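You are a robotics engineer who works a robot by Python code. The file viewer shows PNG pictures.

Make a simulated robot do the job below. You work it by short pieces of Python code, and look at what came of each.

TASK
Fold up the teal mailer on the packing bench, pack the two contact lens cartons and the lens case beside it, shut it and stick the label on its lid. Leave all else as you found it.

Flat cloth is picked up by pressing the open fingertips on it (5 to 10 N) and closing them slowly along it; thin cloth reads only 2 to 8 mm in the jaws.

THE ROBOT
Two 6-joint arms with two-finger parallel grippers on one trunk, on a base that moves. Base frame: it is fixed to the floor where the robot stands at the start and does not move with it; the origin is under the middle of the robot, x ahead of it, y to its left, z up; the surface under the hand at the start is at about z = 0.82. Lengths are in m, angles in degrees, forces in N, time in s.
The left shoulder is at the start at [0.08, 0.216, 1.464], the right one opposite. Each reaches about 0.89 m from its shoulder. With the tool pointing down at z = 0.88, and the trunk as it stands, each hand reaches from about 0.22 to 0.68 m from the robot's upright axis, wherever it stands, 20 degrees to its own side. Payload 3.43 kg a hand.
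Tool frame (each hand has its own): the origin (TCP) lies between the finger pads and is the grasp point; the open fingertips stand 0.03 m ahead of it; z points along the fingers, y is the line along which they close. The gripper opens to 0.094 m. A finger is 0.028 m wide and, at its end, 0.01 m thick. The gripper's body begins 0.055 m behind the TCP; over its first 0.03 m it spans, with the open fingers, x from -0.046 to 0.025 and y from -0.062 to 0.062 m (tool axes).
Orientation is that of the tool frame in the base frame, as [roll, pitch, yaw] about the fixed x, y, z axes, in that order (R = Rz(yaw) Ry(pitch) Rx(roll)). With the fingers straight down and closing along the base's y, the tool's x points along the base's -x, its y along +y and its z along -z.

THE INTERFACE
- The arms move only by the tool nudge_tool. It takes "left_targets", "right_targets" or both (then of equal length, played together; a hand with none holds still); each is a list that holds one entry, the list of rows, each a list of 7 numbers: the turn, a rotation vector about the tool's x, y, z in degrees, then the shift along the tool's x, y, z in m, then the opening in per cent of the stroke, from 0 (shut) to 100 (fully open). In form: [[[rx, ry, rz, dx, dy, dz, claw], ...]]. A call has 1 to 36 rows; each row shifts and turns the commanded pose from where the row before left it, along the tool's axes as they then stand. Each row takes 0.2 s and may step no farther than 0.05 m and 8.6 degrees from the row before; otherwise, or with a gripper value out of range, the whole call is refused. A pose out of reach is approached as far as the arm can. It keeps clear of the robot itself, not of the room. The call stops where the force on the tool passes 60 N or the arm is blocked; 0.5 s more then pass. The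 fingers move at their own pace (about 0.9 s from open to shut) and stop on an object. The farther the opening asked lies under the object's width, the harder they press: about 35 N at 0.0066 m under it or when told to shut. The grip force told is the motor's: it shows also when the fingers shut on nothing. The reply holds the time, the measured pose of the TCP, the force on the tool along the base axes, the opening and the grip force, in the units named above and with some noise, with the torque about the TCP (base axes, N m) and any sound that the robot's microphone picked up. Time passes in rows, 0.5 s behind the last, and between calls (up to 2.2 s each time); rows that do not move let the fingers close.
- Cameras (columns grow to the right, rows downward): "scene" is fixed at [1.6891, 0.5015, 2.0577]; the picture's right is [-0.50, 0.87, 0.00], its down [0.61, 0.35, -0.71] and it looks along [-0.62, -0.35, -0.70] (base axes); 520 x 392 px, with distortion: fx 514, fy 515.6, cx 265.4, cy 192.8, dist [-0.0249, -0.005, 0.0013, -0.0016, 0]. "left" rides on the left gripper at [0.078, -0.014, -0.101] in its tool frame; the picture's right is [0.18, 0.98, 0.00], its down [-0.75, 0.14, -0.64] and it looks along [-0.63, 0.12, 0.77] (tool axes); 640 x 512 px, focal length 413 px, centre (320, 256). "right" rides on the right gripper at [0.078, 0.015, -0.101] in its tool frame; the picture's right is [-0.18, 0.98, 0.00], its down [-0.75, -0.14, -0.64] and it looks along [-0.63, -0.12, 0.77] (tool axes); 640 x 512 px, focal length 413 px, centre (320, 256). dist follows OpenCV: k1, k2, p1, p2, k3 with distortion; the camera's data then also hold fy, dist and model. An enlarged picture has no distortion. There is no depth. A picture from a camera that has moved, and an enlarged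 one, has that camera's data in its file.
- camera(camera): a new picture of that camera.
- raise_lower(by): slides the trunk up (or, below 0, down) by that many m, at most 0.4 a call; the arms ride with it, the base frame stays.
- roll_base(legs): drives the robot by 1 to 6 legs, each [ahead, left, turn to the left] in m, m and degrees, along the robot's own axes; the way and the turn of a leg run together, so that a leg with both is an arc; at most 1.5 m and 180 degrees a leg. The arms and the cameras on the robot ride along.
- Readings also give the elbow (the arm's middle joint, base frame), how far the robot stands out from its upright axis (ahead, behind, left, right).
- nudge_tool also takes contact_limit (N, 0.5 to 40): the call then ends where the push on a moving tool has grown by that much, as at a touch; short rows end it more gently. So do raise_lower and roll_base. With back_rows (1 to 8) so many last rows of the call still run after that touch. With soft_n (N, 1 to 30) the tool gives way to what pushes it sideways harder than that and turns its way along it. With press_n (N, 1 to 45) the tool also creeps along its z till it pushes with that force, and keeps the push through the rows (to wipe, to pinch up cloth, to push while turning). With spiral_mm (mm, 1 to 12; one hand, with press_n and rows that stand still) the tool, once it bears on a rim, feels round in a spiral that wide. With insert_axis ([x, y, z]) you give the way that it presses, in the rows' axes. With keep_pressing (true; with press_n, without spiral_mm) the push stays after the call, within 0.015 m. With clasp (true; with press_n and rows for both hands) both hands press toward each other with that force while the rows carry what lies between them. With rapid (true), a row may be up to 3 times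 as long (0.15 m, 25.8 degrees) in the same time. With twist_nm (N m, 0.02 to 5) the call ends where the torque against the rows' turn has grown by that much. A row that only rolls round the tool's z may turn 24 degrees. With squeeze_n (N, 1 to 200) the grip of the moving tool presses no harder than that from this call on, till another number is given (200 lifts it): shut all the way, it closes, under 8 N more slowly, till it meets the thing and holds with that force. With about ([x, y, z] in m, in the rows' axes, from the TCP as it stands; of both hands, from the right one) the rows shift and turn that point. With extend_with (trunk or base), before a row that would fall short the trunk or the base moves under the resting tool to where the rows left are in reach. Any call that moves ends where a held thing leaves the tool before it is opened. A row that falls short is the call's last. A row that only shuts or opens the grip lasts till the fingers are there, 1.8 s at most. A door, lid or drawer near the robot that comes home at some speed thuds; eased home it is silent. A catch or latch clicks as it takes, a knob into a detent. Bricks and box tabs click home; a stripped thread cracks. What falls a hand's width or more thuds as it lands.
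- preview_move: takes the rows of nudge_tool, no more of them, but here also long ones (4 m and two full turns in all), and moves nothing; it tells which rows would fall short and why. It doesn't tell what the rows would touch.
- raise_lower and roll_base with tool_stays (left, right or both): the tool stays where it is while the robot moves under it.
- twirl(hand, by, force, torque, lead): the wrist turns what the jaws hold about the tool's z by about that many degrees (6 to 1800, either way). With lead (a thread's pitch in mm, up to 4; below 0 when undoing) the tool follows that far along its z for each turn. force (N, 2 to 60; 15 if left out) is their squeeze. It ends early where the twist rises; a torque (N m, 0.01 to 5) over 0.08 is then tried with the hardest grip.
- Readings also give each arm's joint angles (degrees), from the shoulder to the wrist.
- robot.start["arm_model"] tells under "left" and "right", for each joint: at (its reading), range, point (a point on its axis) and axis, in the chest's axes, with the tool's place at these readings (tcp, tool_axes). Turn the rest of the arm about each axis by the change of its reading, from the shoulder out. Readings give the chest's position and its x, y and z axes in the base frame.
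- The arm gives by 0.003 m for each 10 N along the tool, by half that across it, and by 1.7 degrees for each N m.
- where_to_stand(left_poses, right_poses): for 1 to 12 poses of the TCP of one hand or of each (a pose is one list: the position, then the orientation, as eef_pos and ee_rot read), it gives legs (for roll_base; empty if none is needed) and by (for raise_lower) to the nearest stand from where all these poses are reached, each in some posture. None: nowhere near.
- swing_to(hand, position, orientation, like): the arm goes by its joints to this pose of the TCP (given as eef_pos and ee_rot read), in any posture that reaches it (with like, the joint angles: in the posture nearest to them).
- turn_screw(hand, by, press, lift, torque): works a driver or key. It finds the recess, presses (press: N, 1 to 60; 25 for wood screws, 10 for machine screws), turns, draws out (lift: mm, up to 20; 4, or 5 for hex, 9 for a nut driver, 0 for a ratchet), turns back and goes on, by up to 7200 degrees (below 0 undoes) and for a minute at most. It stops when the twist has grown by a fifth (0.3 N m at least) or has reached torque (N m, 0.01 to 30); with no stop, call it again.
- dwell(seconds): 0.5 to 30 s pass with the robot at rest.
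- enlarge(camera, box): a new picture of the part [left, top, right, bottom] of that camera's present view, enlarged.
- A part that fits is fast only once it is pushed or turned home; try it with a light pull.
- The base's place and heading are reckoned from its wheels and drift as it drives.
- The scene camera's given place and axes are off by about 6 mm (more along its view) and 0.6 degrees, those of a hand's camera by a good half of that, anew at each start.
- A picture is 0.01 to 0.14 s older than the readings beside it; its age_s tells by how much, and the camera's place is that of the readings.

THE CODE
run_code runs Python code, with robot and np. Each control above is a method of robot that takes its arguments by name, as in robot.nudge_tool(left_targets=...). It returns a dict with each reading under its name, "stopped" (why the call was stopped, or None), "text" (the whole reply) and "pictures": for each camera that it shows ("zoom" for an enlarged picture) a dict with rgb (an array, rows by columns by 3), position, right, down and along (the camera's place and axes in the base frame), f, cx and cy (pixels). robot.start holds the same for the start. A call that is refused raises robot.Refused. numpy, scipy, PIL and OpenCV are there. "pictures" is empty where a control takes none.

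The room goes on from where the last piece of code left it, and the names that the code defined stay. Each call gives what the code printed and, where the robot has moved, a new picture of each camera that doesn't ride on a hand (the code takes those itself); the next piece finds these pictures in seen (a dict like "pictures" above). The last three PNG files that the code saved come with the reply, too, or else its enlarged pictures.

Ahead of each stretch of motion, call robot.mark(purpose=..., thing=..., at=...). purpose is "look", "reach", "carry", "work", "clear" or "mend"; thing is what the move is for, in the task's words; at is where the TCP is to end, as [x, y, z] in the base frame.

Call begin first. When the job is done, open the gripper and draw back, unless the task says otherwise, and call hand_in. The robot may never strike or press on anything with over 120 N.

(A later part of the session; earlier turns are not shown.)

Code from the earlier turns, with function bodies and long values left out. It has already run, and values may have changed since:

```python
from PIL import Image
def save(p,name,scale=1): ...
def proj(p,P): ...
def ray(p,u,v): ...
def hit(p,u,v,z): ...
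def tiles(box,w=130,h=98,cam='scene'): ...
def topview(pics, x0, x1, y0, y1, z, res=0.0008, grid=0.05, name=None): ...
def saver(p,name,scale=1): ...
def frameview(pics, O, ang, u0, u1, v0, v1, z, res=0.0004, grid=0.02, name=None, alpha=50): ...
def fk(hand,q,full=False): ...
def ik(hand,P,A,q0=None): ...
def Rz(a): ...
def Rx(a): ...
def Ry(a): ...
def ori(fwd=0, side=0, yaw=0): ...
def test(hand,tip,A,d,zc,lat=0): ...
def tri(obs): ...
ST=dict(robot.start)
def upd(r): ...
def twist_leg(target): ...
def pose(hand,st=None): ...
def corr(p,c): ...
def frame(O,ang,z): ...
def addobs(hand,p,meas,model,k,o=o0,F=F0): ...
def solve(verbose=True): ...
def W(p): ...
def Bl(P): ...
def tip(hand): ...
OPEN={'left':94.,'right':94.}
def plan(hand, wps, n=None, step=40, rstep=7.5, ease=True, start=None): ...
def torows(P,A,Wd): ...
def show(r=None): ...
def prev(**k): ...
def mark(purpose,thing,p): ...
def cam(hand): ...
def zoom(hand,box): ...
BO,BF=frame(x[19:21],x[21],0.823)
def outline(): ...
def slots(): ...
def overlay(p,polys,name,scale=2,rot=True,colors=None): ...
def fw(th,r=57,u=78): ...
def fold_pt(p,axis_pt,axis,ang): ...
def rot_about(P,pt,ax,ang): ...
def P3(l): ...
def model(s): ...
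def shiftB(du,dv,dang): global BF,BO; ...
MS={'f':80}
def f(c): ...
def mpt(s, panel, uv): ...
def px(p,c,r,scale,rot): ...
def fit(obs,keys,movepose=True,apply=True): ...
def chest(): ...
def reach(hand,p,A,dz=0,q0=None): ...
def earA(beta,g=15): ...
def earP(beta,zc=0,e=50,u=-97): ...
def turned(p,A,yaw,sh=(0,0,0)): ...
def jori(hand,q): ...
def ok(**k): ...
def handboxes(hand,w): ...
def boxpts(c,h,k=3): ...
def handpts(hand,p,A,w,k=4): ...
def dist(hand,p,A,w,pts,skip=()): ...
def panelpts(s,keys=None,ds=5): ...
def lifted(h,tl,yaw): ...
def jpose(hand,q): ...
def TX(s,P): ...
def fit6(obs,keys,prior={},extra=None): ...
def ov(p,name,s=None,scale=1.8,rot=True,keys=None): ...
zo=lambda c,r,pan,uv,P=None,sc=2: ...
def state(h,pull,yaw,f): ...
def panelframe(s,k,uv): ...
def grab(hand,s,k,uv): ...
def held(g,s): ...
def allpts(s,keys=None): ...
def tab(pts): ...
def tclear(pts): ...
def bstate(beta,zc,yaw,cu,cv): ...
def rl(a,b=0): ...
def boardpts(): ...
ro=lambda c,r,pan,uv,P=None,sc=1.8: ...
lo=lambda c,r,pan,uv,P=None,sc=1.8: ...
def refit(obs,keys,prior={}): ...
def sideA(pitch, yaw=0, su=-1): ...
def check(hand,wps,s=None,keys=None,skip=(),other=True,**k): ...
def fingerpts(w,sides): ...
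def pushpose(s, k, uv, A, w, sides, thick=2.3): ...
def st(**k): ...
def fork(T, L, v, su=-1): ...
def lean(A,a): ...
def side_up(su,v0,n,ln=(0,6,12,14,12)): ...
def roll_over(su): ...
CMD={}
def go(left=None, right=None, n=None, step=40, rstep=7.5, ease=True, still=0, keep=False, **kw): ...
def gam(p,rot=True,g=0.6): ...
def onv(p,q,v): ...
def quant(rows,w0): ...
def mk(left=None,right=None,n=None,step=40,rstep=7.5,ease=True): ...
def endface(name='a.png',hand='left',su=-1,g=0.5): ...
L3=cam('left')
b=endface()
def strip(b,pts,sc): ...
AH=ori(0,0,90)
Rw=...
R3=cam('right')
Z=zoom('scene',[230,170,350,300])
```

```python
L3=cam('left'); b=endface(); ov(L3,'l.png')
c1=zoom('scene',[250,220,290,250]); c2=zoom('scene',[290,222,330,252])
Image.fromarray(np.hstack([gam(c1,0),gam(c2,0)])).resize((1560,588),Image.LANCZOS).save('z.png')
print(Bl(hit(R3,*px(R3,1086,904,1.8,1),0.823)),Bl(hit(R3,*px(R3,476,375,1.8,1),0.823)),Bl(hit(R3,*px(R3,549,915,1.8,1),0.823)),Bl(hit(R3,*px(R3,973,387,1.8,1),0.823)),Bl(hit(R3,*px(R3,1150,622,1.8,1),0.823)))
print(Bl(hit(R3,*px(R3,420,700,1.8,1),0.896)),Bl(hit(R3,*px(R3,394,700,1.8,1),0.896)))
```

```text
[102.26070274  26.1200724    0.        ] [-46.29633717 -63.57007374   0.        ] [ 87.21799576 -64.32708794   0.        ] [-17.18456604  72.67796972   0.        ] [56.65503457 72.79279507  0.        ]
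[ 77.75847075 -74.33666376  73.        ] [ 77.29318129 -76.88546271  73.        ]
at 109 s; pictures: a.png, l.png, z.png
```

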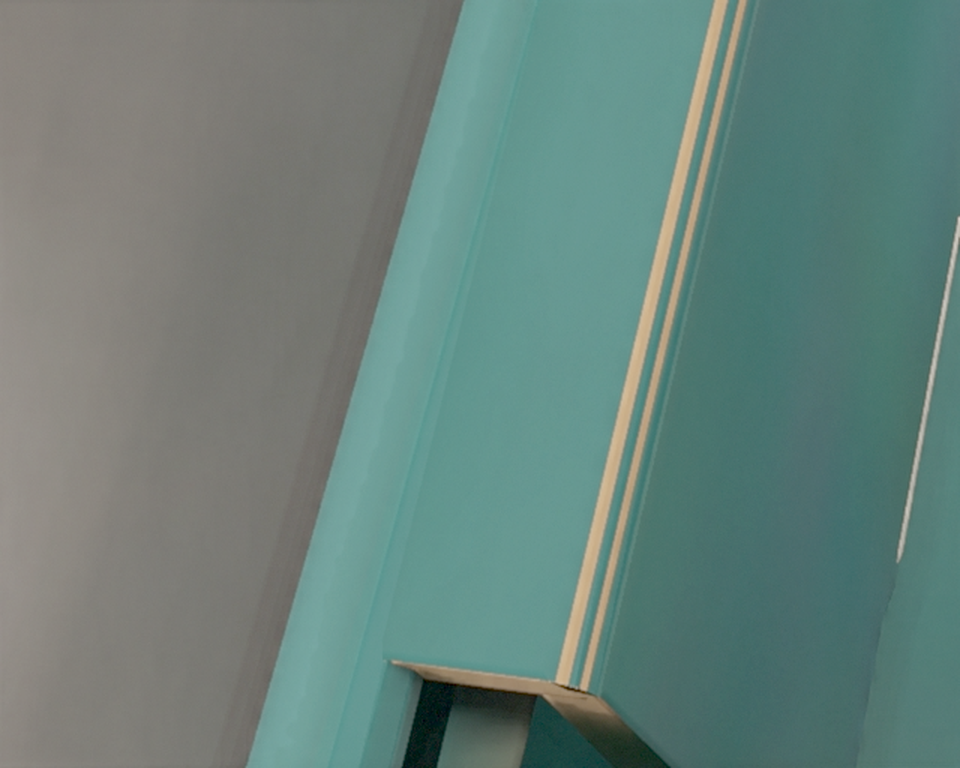

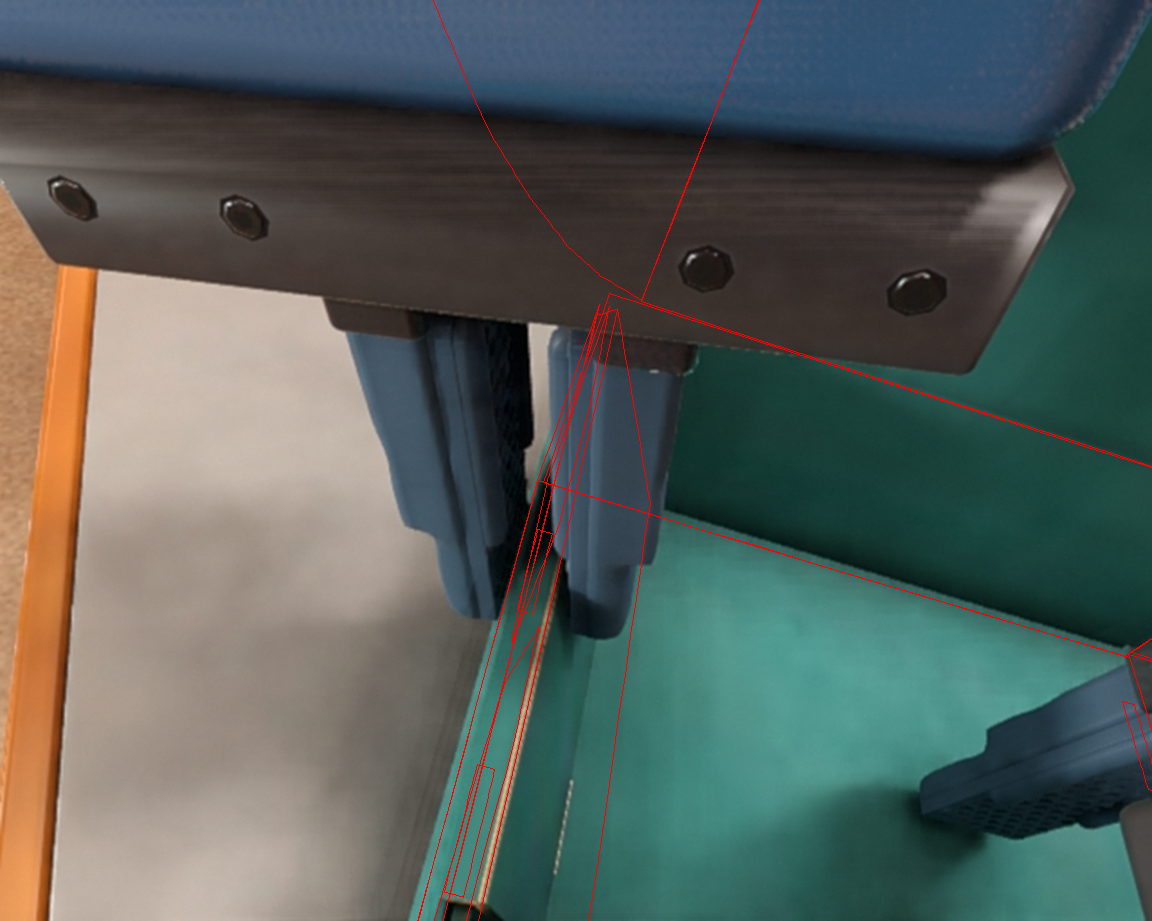

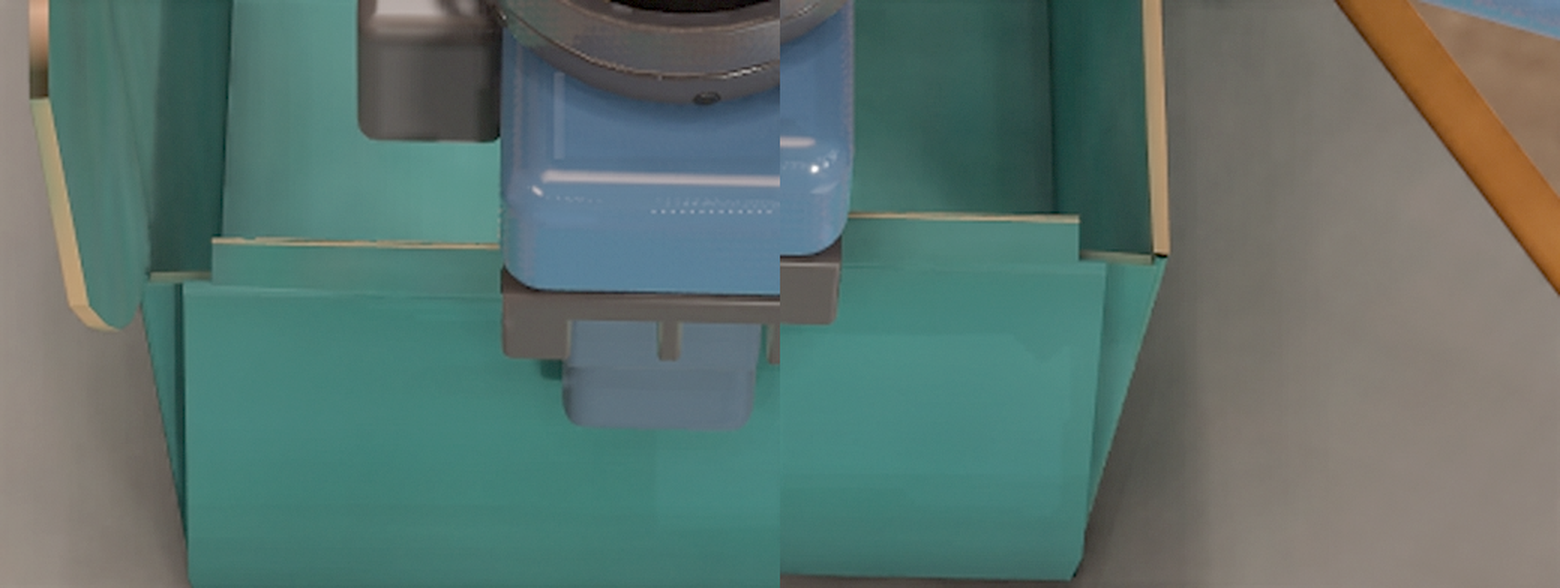

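```python
shiftB(2.5,4.0,0); strip(b,[(388,661),(556,684),(597,696),(668,766)],1.5)
p,A=tip('right'); mark('mend','teal mailer front wall',(p[0],p[1]+9,0))
go(right=[((p[0],p[1],1),AH,80)],still=2,press_n=16,keep_pressing=True)
CMD.pop('left',None); pl,Al=tip('left')
go(left=[(pl+[3.2,0,0.8],Al,19)],n=2)
rows=[[0,0,0,0,-0.0094/4,0,(80-18.8*(i+1)/4)/0.94] for i in range(4)]; rows+=[[0,0,0,0,0,0,rows[-1][6]]]*2
r=upd(robot.nudge_tool(right_targets=[rows],press_n=20,keep_pressing=True)); OPEN['right']=61.2; show(r)
MS['f']=90; R3=cam('right'); ov(R3,'r.png'); b=endface()
c1=zoom('scene',[250,220,290,250]); c2=zoom('scene',[290,222,330,252])
Image.fromarray(np.hstack([gam(c1,0),gam(c2,0)])).resize((1560,588),Image.LANCZOS).save('z.png')
```

```text
-66 [[-112.2, 75.9], [-107.2, 79.6], [-105.9, 79.3], [-101.9, 68.8]] len 6.1 tilt 37 panel dir -69
-64.5 [[-111.5, 64.7], [-106.1, 68.7], [-104.6, 68.4], [-100.2, 57.0]] len 6.7 tilt 37 panel dir -69
time: 109.9 | right joints allow a turn about the tool's z of: [220.0, -110.0] | stopped: None
  left tip [-104.9   -2.1   58.5] z [ 0.24   0.009 -0.971] y [-0.971  0.001 -0.24 ] w 12.5 grip 5.6 F [-0.1  2.2  0.5] T [0.12 0.04 0.03]
  right tip [ 25.7 -51.2  -0.7] z [-0.002  0.021 -1.   ] y [-0.004 -1.    -0.021] w 79.2 grip 0.0 F [ 1.6 -5.  17.1] T [ 0.59 -0.06 -0.05]
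time: 111.4 | left joints allow a turn about the tool's z of: [170.0, -160.0] | stopped: None
  left tip [-102.4   -3.6   60.9] z [ 0.239  0.004 -0.971] y [-0.971 -0.002 -0.239] w 19.6 grip 2.4 F [-1.1  1.6  0.5] T [ 0.06 -0.01 -0.01]
  right tip [ 25.6 -51.2  -0.7] z [-0.002  0.023 -1.   ] y [-0.004 -1.    -0.023] w 79.3 grip 0.1 F [ 1.2 -3.1 15.9] T [ 0.59 -0.05 -0.07]
time: 112.7 | right joints allow a turn about the tool's z of: [220.0, -110.0] | stopped: None
  left tip [-101.8   -4.2   61.6] z [ 0.239  0.002 -0.971] y [-0.971 -0.003 -0.239] w 19.3 grip 0.8 F [-0.1 -0.8  0.5] T [-0.02 -0.02  0.02]
  right tip [ 25.7 -44.4  -1.1] z [-0.003  0.019 -1.   ] y [-0.    -1.    -0.019] w 60.5 grip 0.0 F [ 1.2 -5.6 19.1] T [ 0.57 -0.09 -0.17]
at 113 s; pictures: scene, r.png, a.png, z.png
```

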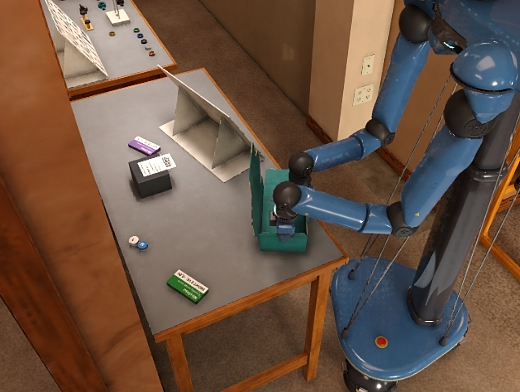

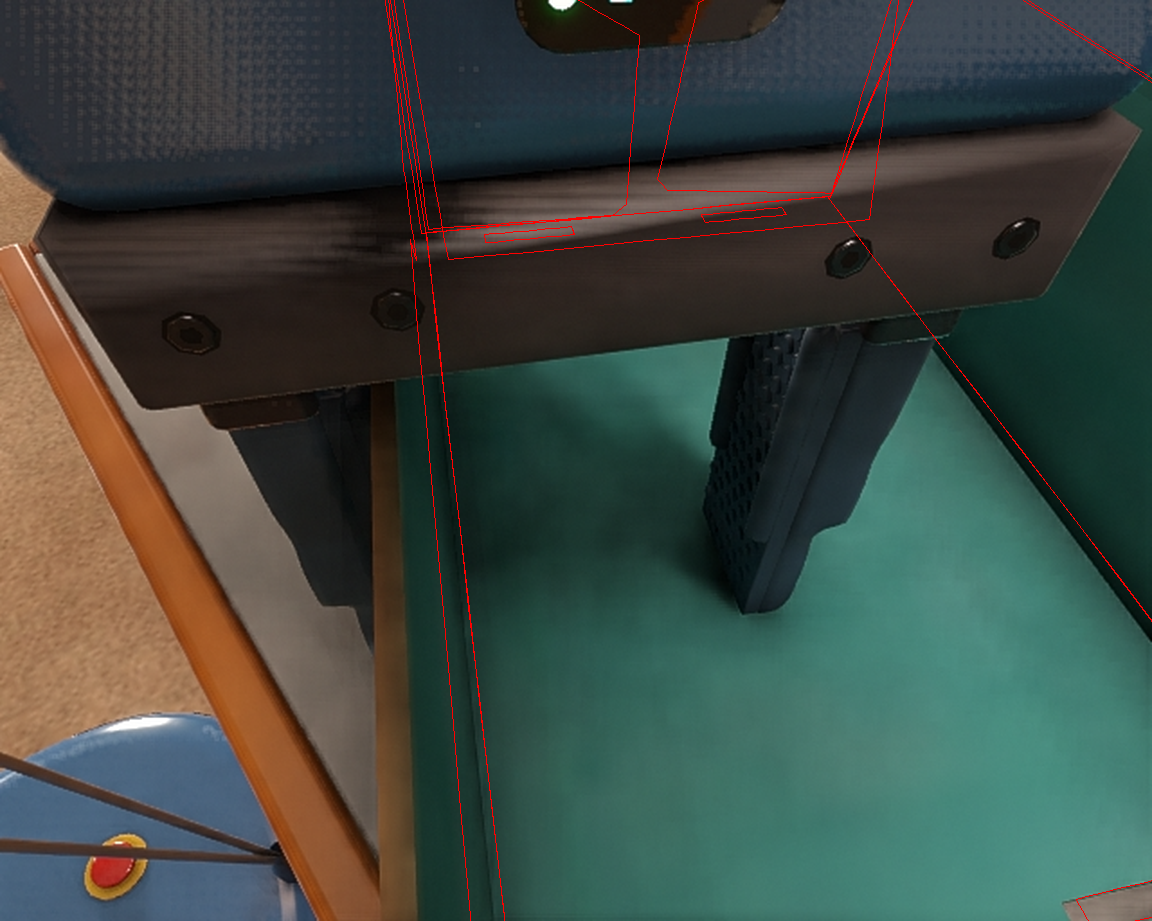

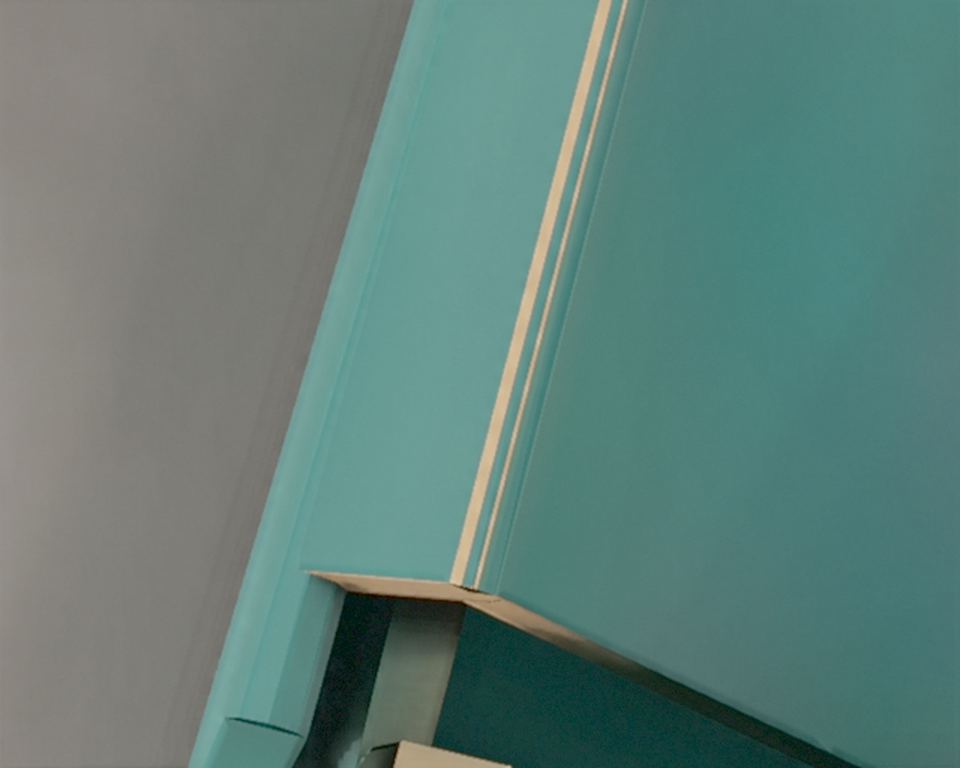

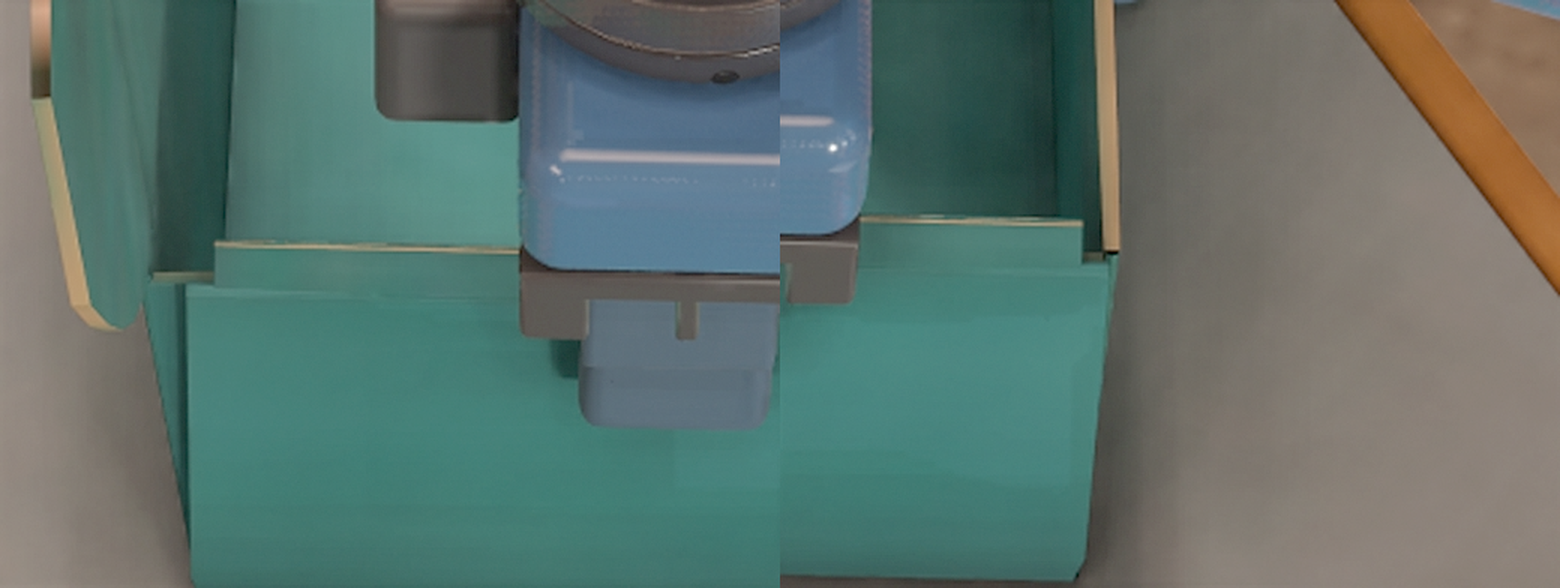

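```python
MS['f']=87.5
Lw=[((-100.5,-1,50),ori(0,4),19),((-102.5,0,40),ori(),15.5),((-104,0,34),ori(),12)]
mark('work','teal mailer left side wall',Lw[-1][0])
go(left=Lw,step=5,still=2,keep=True); print(ST.get('left_mean force'))
L3=cam('left'); MS.update(tl=70,il=100); ov(L3,'l.png'); b=endface()
c1=zoom('scene',[250,220,290,250]); c2=zoom('scene',[290,222,330,252])
Image.fromarray(np.hstack([gam(c1,0),gam(c2,0)])).resize((1560,588),Image.LANCZOS).save('z.png')
```

```text
time: 115.2 | left joints allow a turn about the tool's z of: [180.0, -40.0] | stopped: None
  left tip [-105.2   -2.7   38.8] z [ 0.005 -0.    -1.   ] y [-1.     0.002 -0.005] w 13.3 grip 8.5 F [-6.3 -2.3  9.4] T [-0.   -0.02  0.05]
  right tip [ 25.8 -44.3  -1.1] z [-0.002  0.019 -1.   ] y [-0.002 -1.    -0.019] w 60.5 grip 0.0 F [ 5.  -4.9 21.1] T [ 0.6  -0.17 -0.17]
[5.17, 5.36, 9.74]
at 115 s; pictures: scene, l.png, a.png, z.png
```

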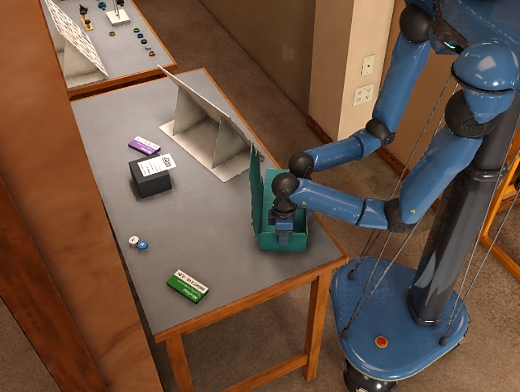

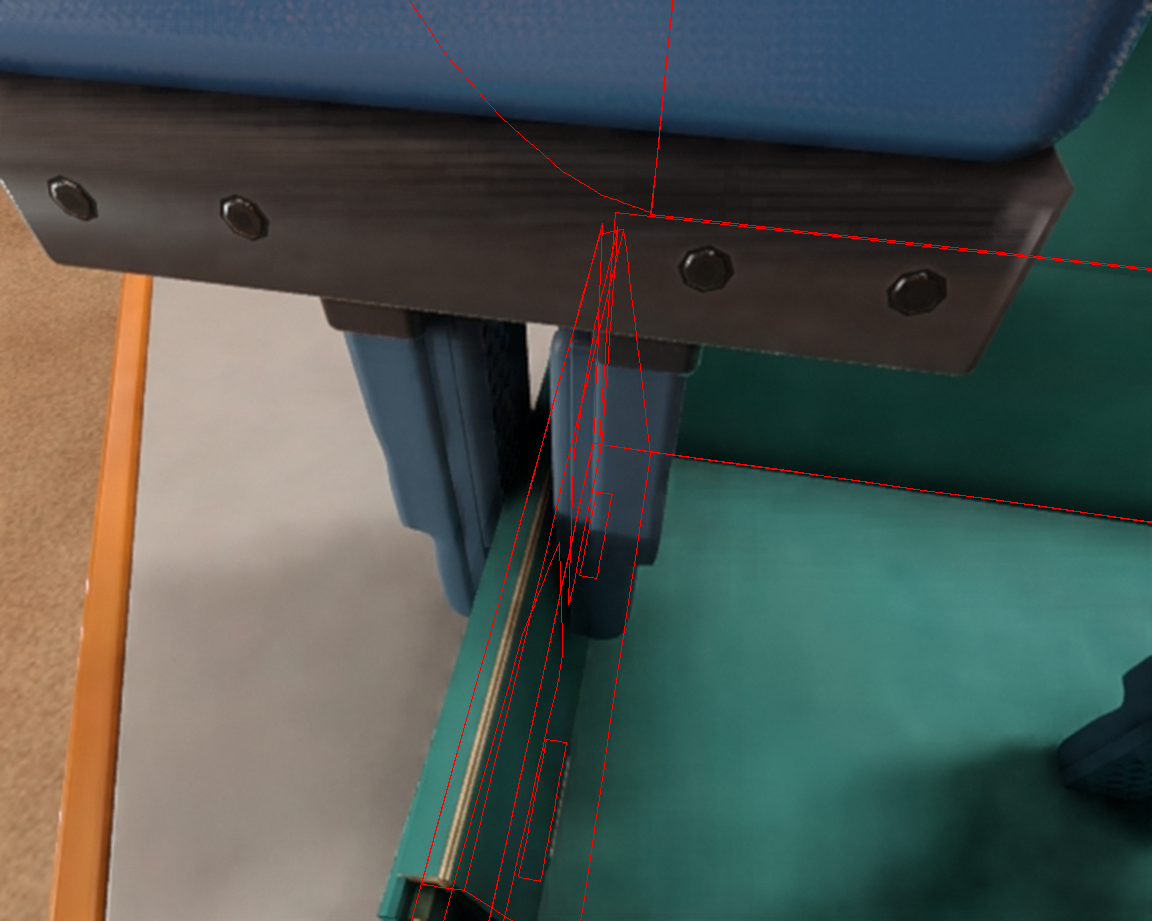

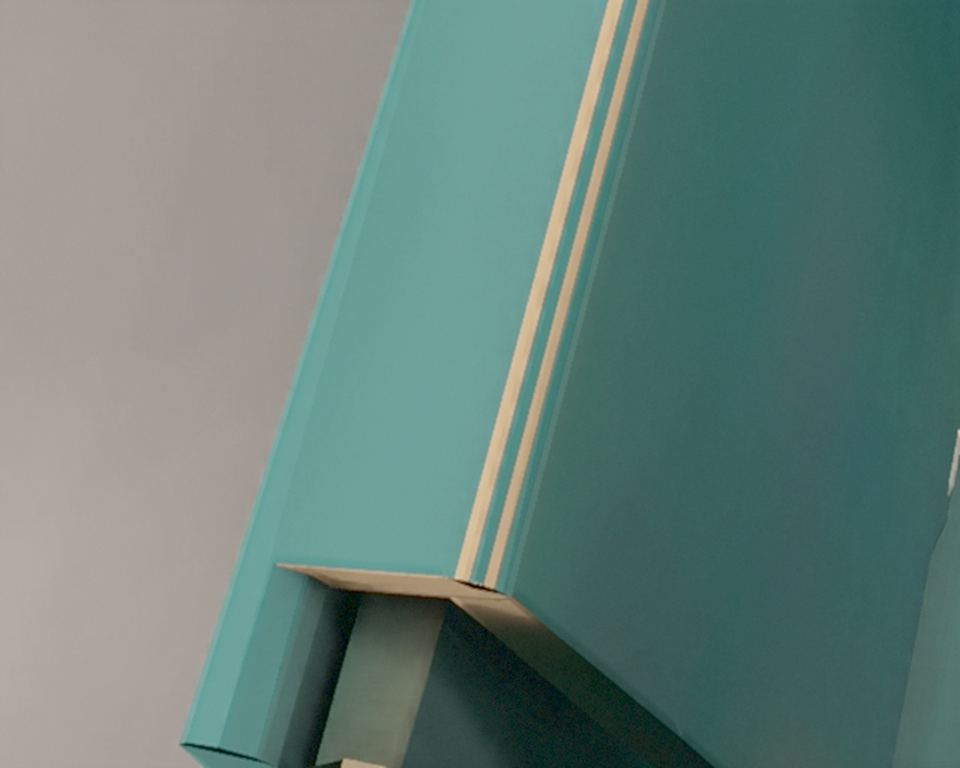

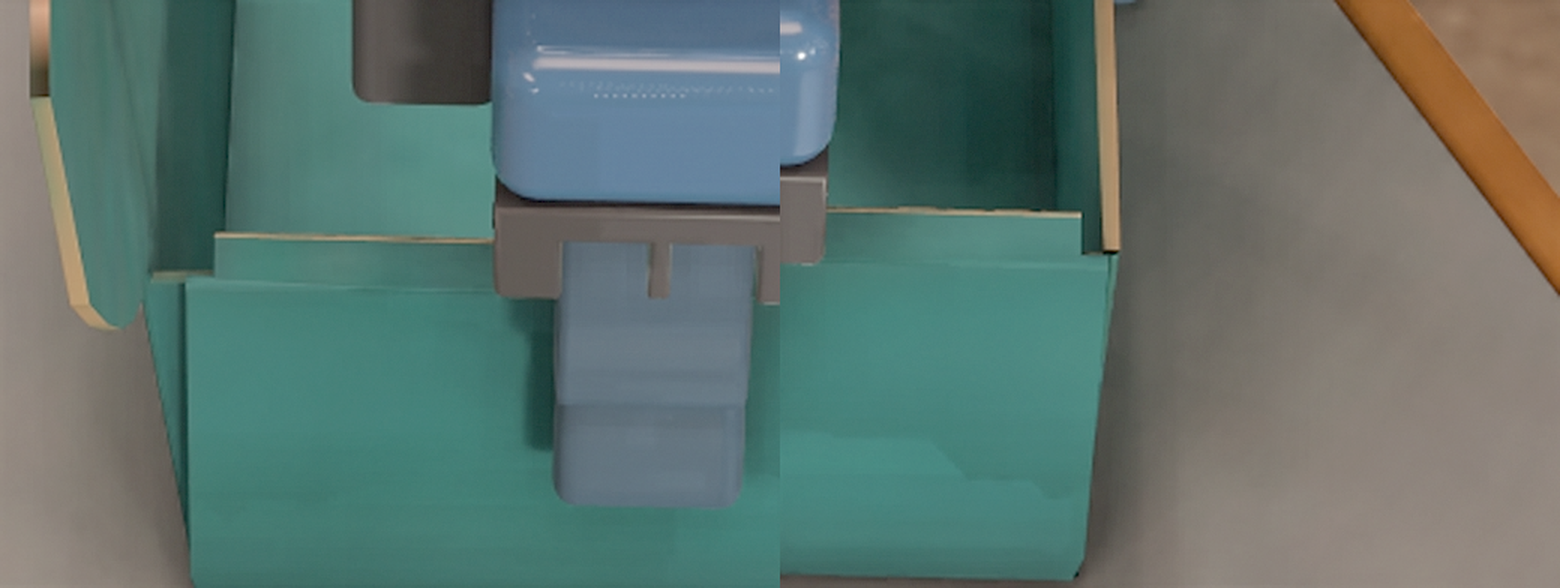

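```python
import inspect
z=zoom('scene',[230,170,350,300]); ov(z,'a.png',scale=1.6,rot=False)
L=cam('left'); R=cam('right')
Image.fromarray(gam(L,g=0.7)).resize((1152,922),Image.LANCZOS).save('b.png')
Image.fromarray(gam(R,g=0.7)).resize((1152,922),Image.LANCZOS).save('c.png')
show()
```

```text
left tip [-105.2   -2.7   38.8] z [ 0.005 -0.    -1.   ] y [-1.     0.002 -0.005] w 13.3 grip 8.5 F [-6.3 -2.3  9.4] T [-0.   -0.02  0.05]
  right tip [ 25.8 -44.3  -1.1] z [-0.002  0.019 -1.   ] y [-0.002 -1.    -0.019] w 60.5 grip 0.0 F [ 5.  -4.9 21.1] T [ 0.6  -0.17 -0.17]
at 115 s; pictures: a.png, b.png, c.png
```

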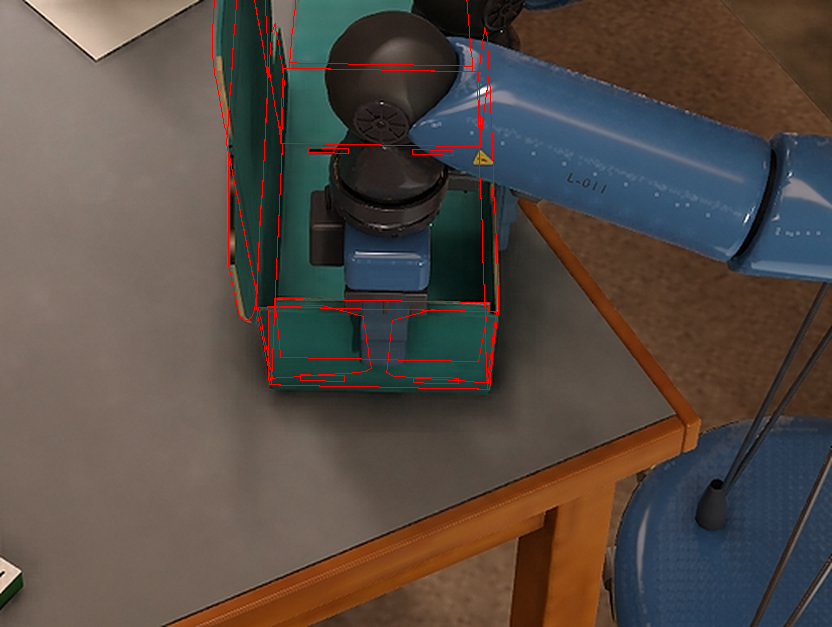

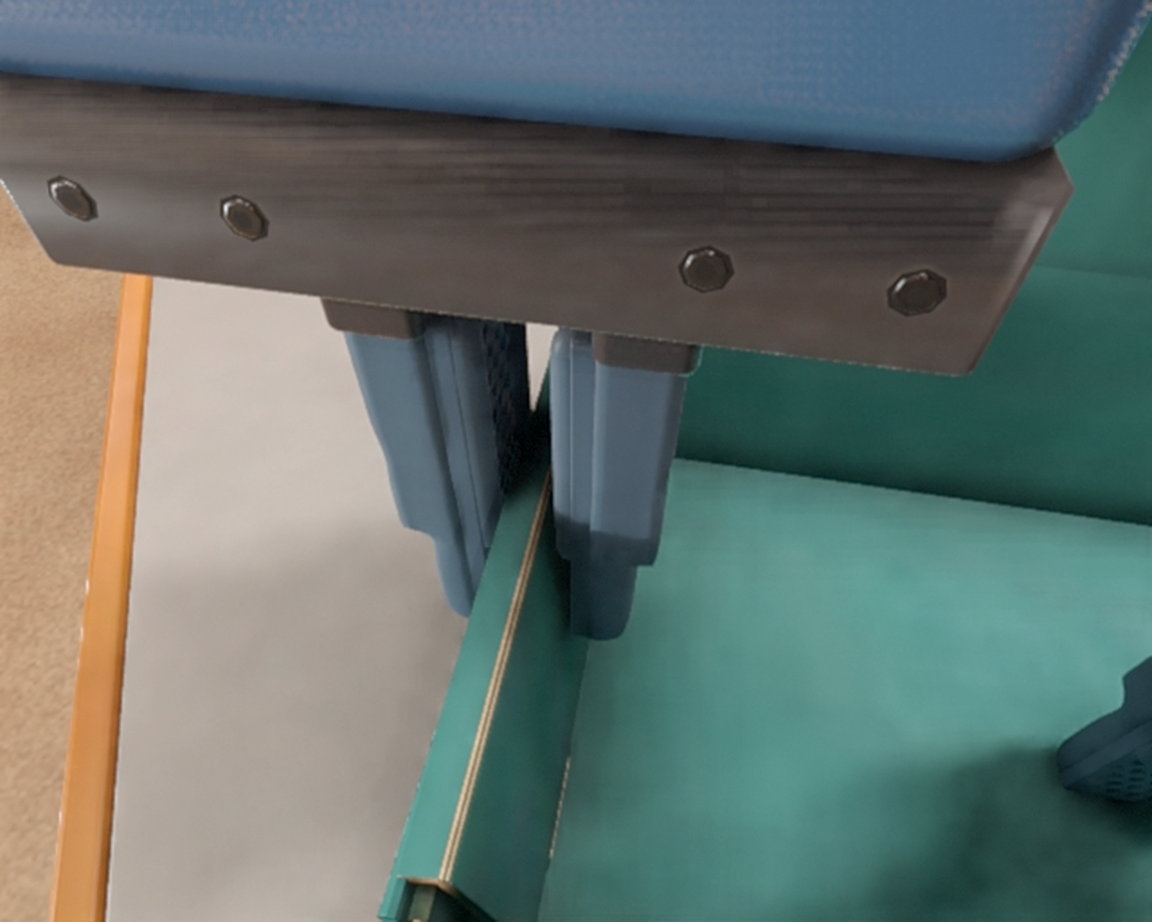

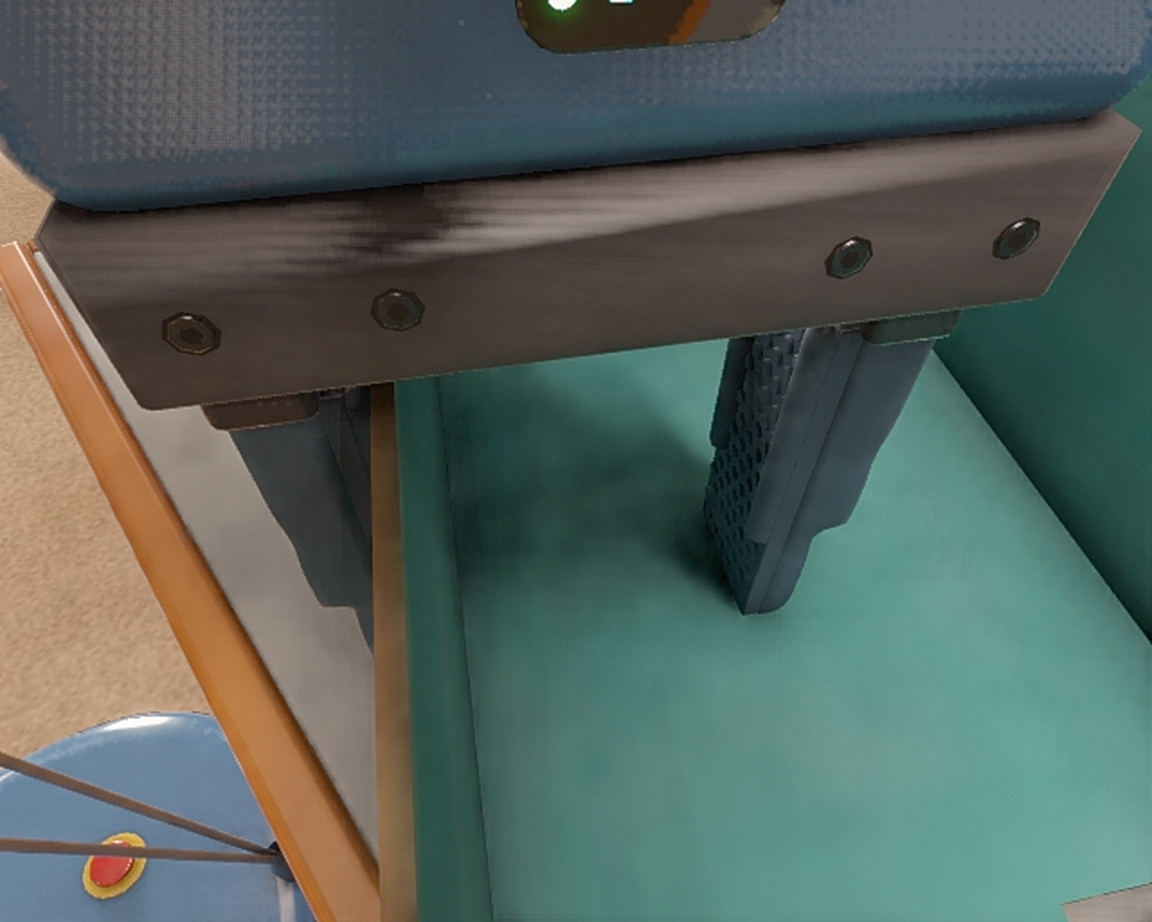

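```python
p=cam('left'); c=proj(p,W([-100,-36,0])); print(c)
b=zoom('left',[c[0]-50,c[1]-50,c[0]+50,c[1]+50]); Image.fromarray(gam(b,g=0.6)).resize((900,900),Image.LANCZOS).save('a.png')
endface('b.png')
z=zoom('scene',[250,215,330,275]); Image.fromarray(gam(z,g=0.6)).resize((1120,840),Image.LANCZOS).save('c.png')
```

```text
[332.6273888   63.83579229]
at 115 s; pictures: a.png, b.png, c.png
```

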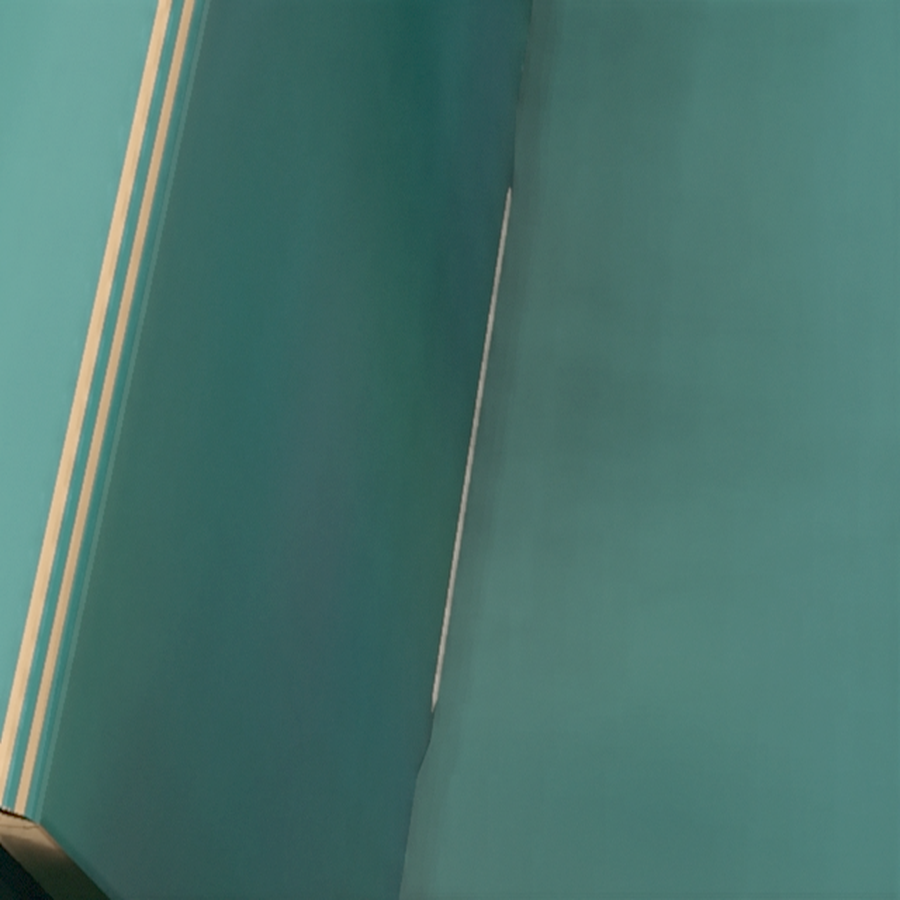

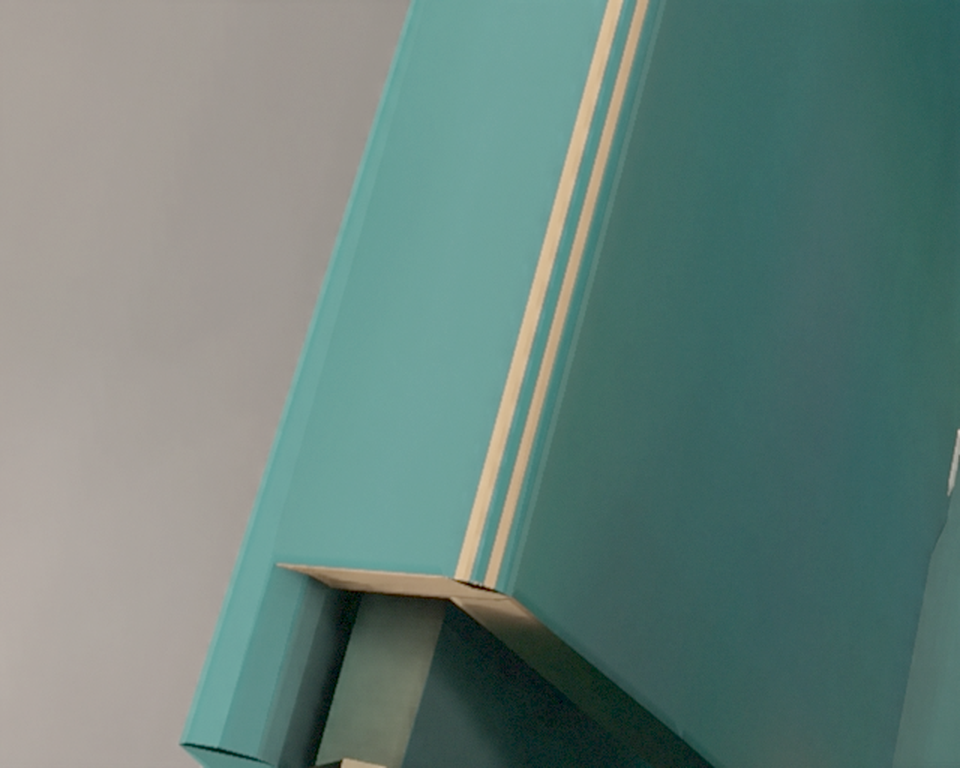

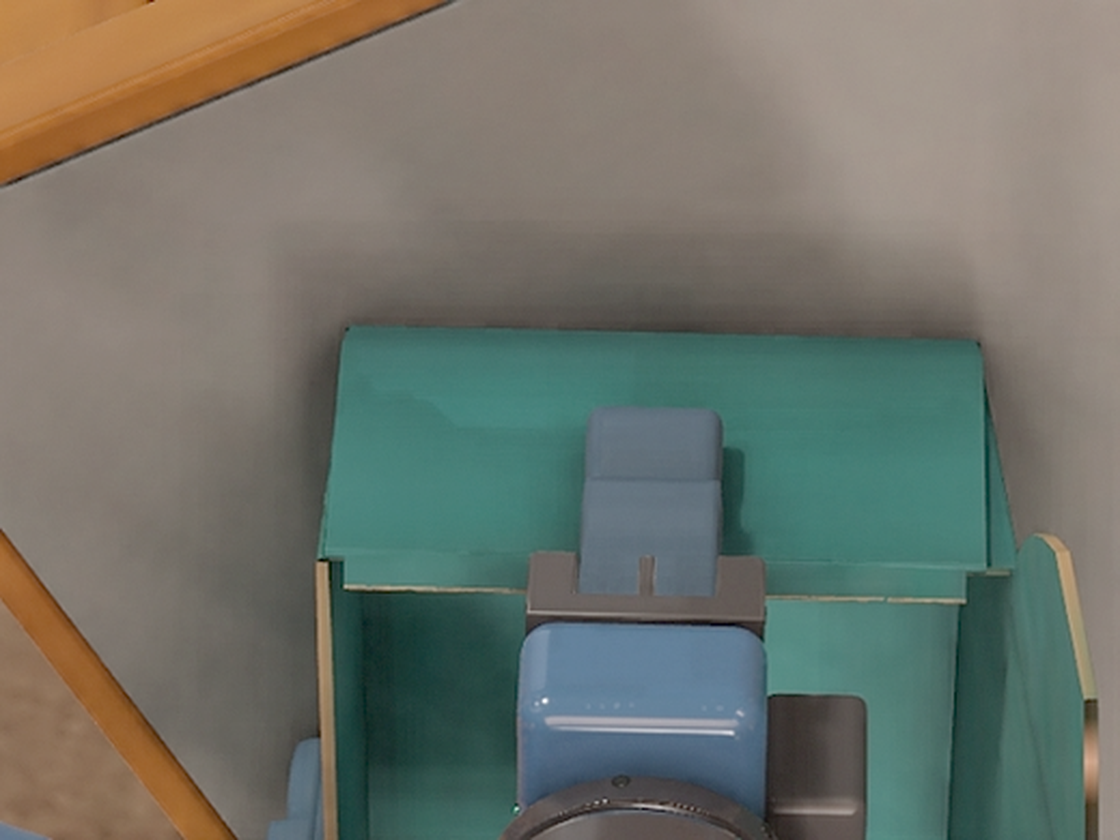

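```python
mark('work','left side wall of the mailer',(-105,0,34))
r=go(left=[((-104.5,0,33),ori(),7)],n=3,still=3,keep=True)
print(r['text'])
p=cam('left'); c=proj(p,W([-100,-36,0]))
b=zoom('left',[c[0]-50,c[1]-50,c[0]+50,c[1]+50]); Image.fromarray(gam(b,g=0.6)).resize((900,900),Image.LANCZOS).save('a.png')
endface('b.png');
```

```text
time: 116.7 | left joints allow a turn about the tool's z of: [180.0, -40.0] | stopped: None
  left tip [-105.6   -2.5   38.6] z [ 0.     0.005 -1.   ] y [-1.  0. -0.] w 12.2 grip 34.3 F [-4.8 -1.6 10.4] T [-0.07  0.07  0.02]
  right tip [ 25.8 -44.3  -1.1] z [-0.002  0.019 -1.   ] y [-0.002 -1.    -0.019] w 60.6 grip 0.1 F [ 4.2 -5.3 20.5] T [ 0.54 -0.13 -0.14]
time: 116.7
left_eef_pos: [0.7975, 0.0597, 0.8916]
left_ee_rot: [-180.0, 0.3, 117.9]
left_wrist_force: [3.5, 3.7, 10.4]
left_mean force: [3.79, 4.14, 9.14]
left_ft_torque: [0.09, -0.03, 0.02]
left_width: 0.0122
left_finger_force: 34.3
left_joint angles: [-13.7, 8.8, 0.0, 97.2, 0.1, -105.9, 9.1]
left_elbow: [0.6974, 0.3554, 1.0444]
right_eef_pos: [0.6616, 0.0354, 0.8519]
right_ee_rot: [-178.9, 0.1, -152.2]
right_wrist_force: [-6.2, 2.7, 20.5]
right_mean force: [-6.33, 2.1, 20.49]
right_still pressing with: 20
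right_ft_torque: [-0.54, -0.14, -0.14]
right_width: 0.0606
right_finger_force: 0.1
right_joint angles: [-31.2, 6.5, 0.0, 93.1, -0.6, -98.8, -54.1]
right_elbow: [0.3769, 0.1766, 1.0393]
left joints allow a turn about the tool's z of: [180.0, -40.0]
trunk travel left (down, up): [-0.727, 0.113]
robot x, y, heading: [0.4421, 0.3938, -57.3]
stands out: [0.521, 0.374, 0.356, 0.357]
chest position: [0.4411, 0.3982, 1.3942]
chest axes: [[0.5378, -0.843, 0.0032], [0.8431, 0.5378, -0.0001], [-0.0016, 0.0028, 1.0]]
at 117 s; pictures: scene, a.png, b.png
```

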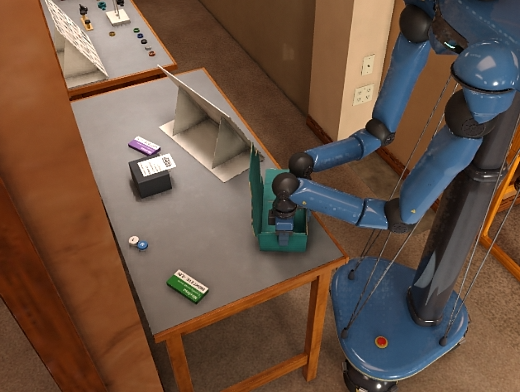

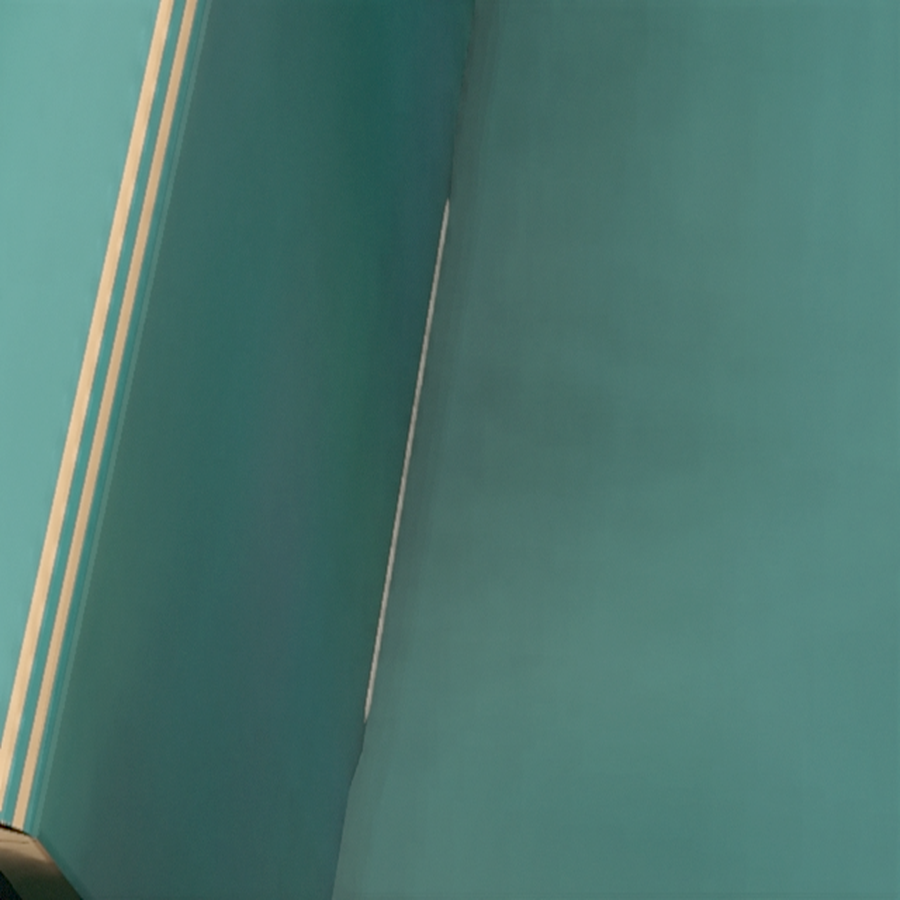

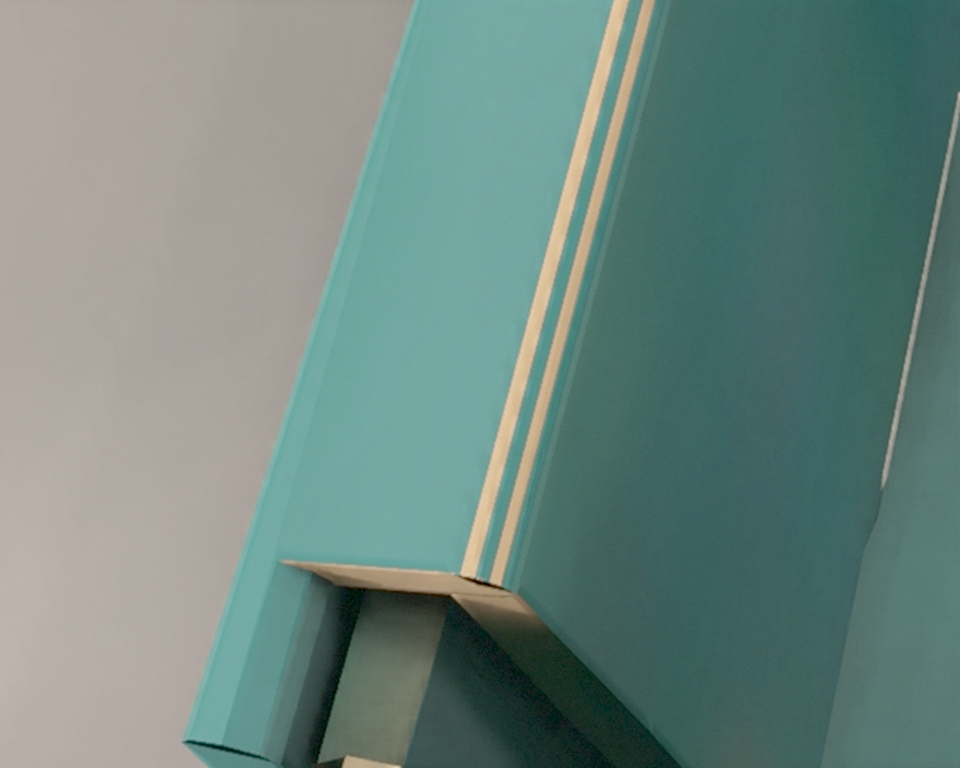

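```python
print(model({}).keys())
```

```text
dict_keys(['base', 'f', 'b', 'lid', 'flap', 'ebr', 'efr', 'wr', 'sr', 'tr', 'ir', 'ebl', 'efl', 'wl', 'sl', 'tl', 'il', 'slot0', 'slot1', 'slot2', 'slot3'])
at 117 s; pictures: none, as the robot has not moved
```

```python
L2=cam('left')
s=st(tl=52,il=129)
z=zoom('left',[270,0,400,104]); ov(z,'a.png',s,scale=1.6,keys=['slot0','slot1','slot2','slot3','base','f','il','sl'])
print(slots()[0])
def crop(p,box,sc): 
    im=Image.fromarray(gam(p,rot=False)).crop(box); return im.resize((im.width*sc,im.height*sc),Image.LANCZOS).rotate(180)
a=crop(L,(220,0,420,300),3); b=crop(L2,(220,0,420,300),3)
im=Image.new('RGB',(1200,900)); im.paste(a,(0,0)); im.paste(b,(600,0)); im.save('b.png')
print(Bl(L['position']),Bl(L2['position']),L['along']@BF,L2['along']@BF)
z2=zoom('scene',[240,200,330,270]); ov(z2,'c.png',s,scale=2,rot=True)
```

```text
[[-104.3  -50.7    0. ]
 [ -99.7  -50.7    0. ]
 [ -99.7  -22.1    0. ]
 [-104.3  -22.1    0. ]
 [-104.3  -50.7    0. ]]
[-88.68466714 -80.07561539 173.51638678] [-88.24382238 -81.20803052 172.58774255] [-0.10517438  0.62852186 -0.7706013 ] [-0.10935042  0.63178249 -0.76743165]
at 117 s; pictures: a.png, b.png, c.png
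```

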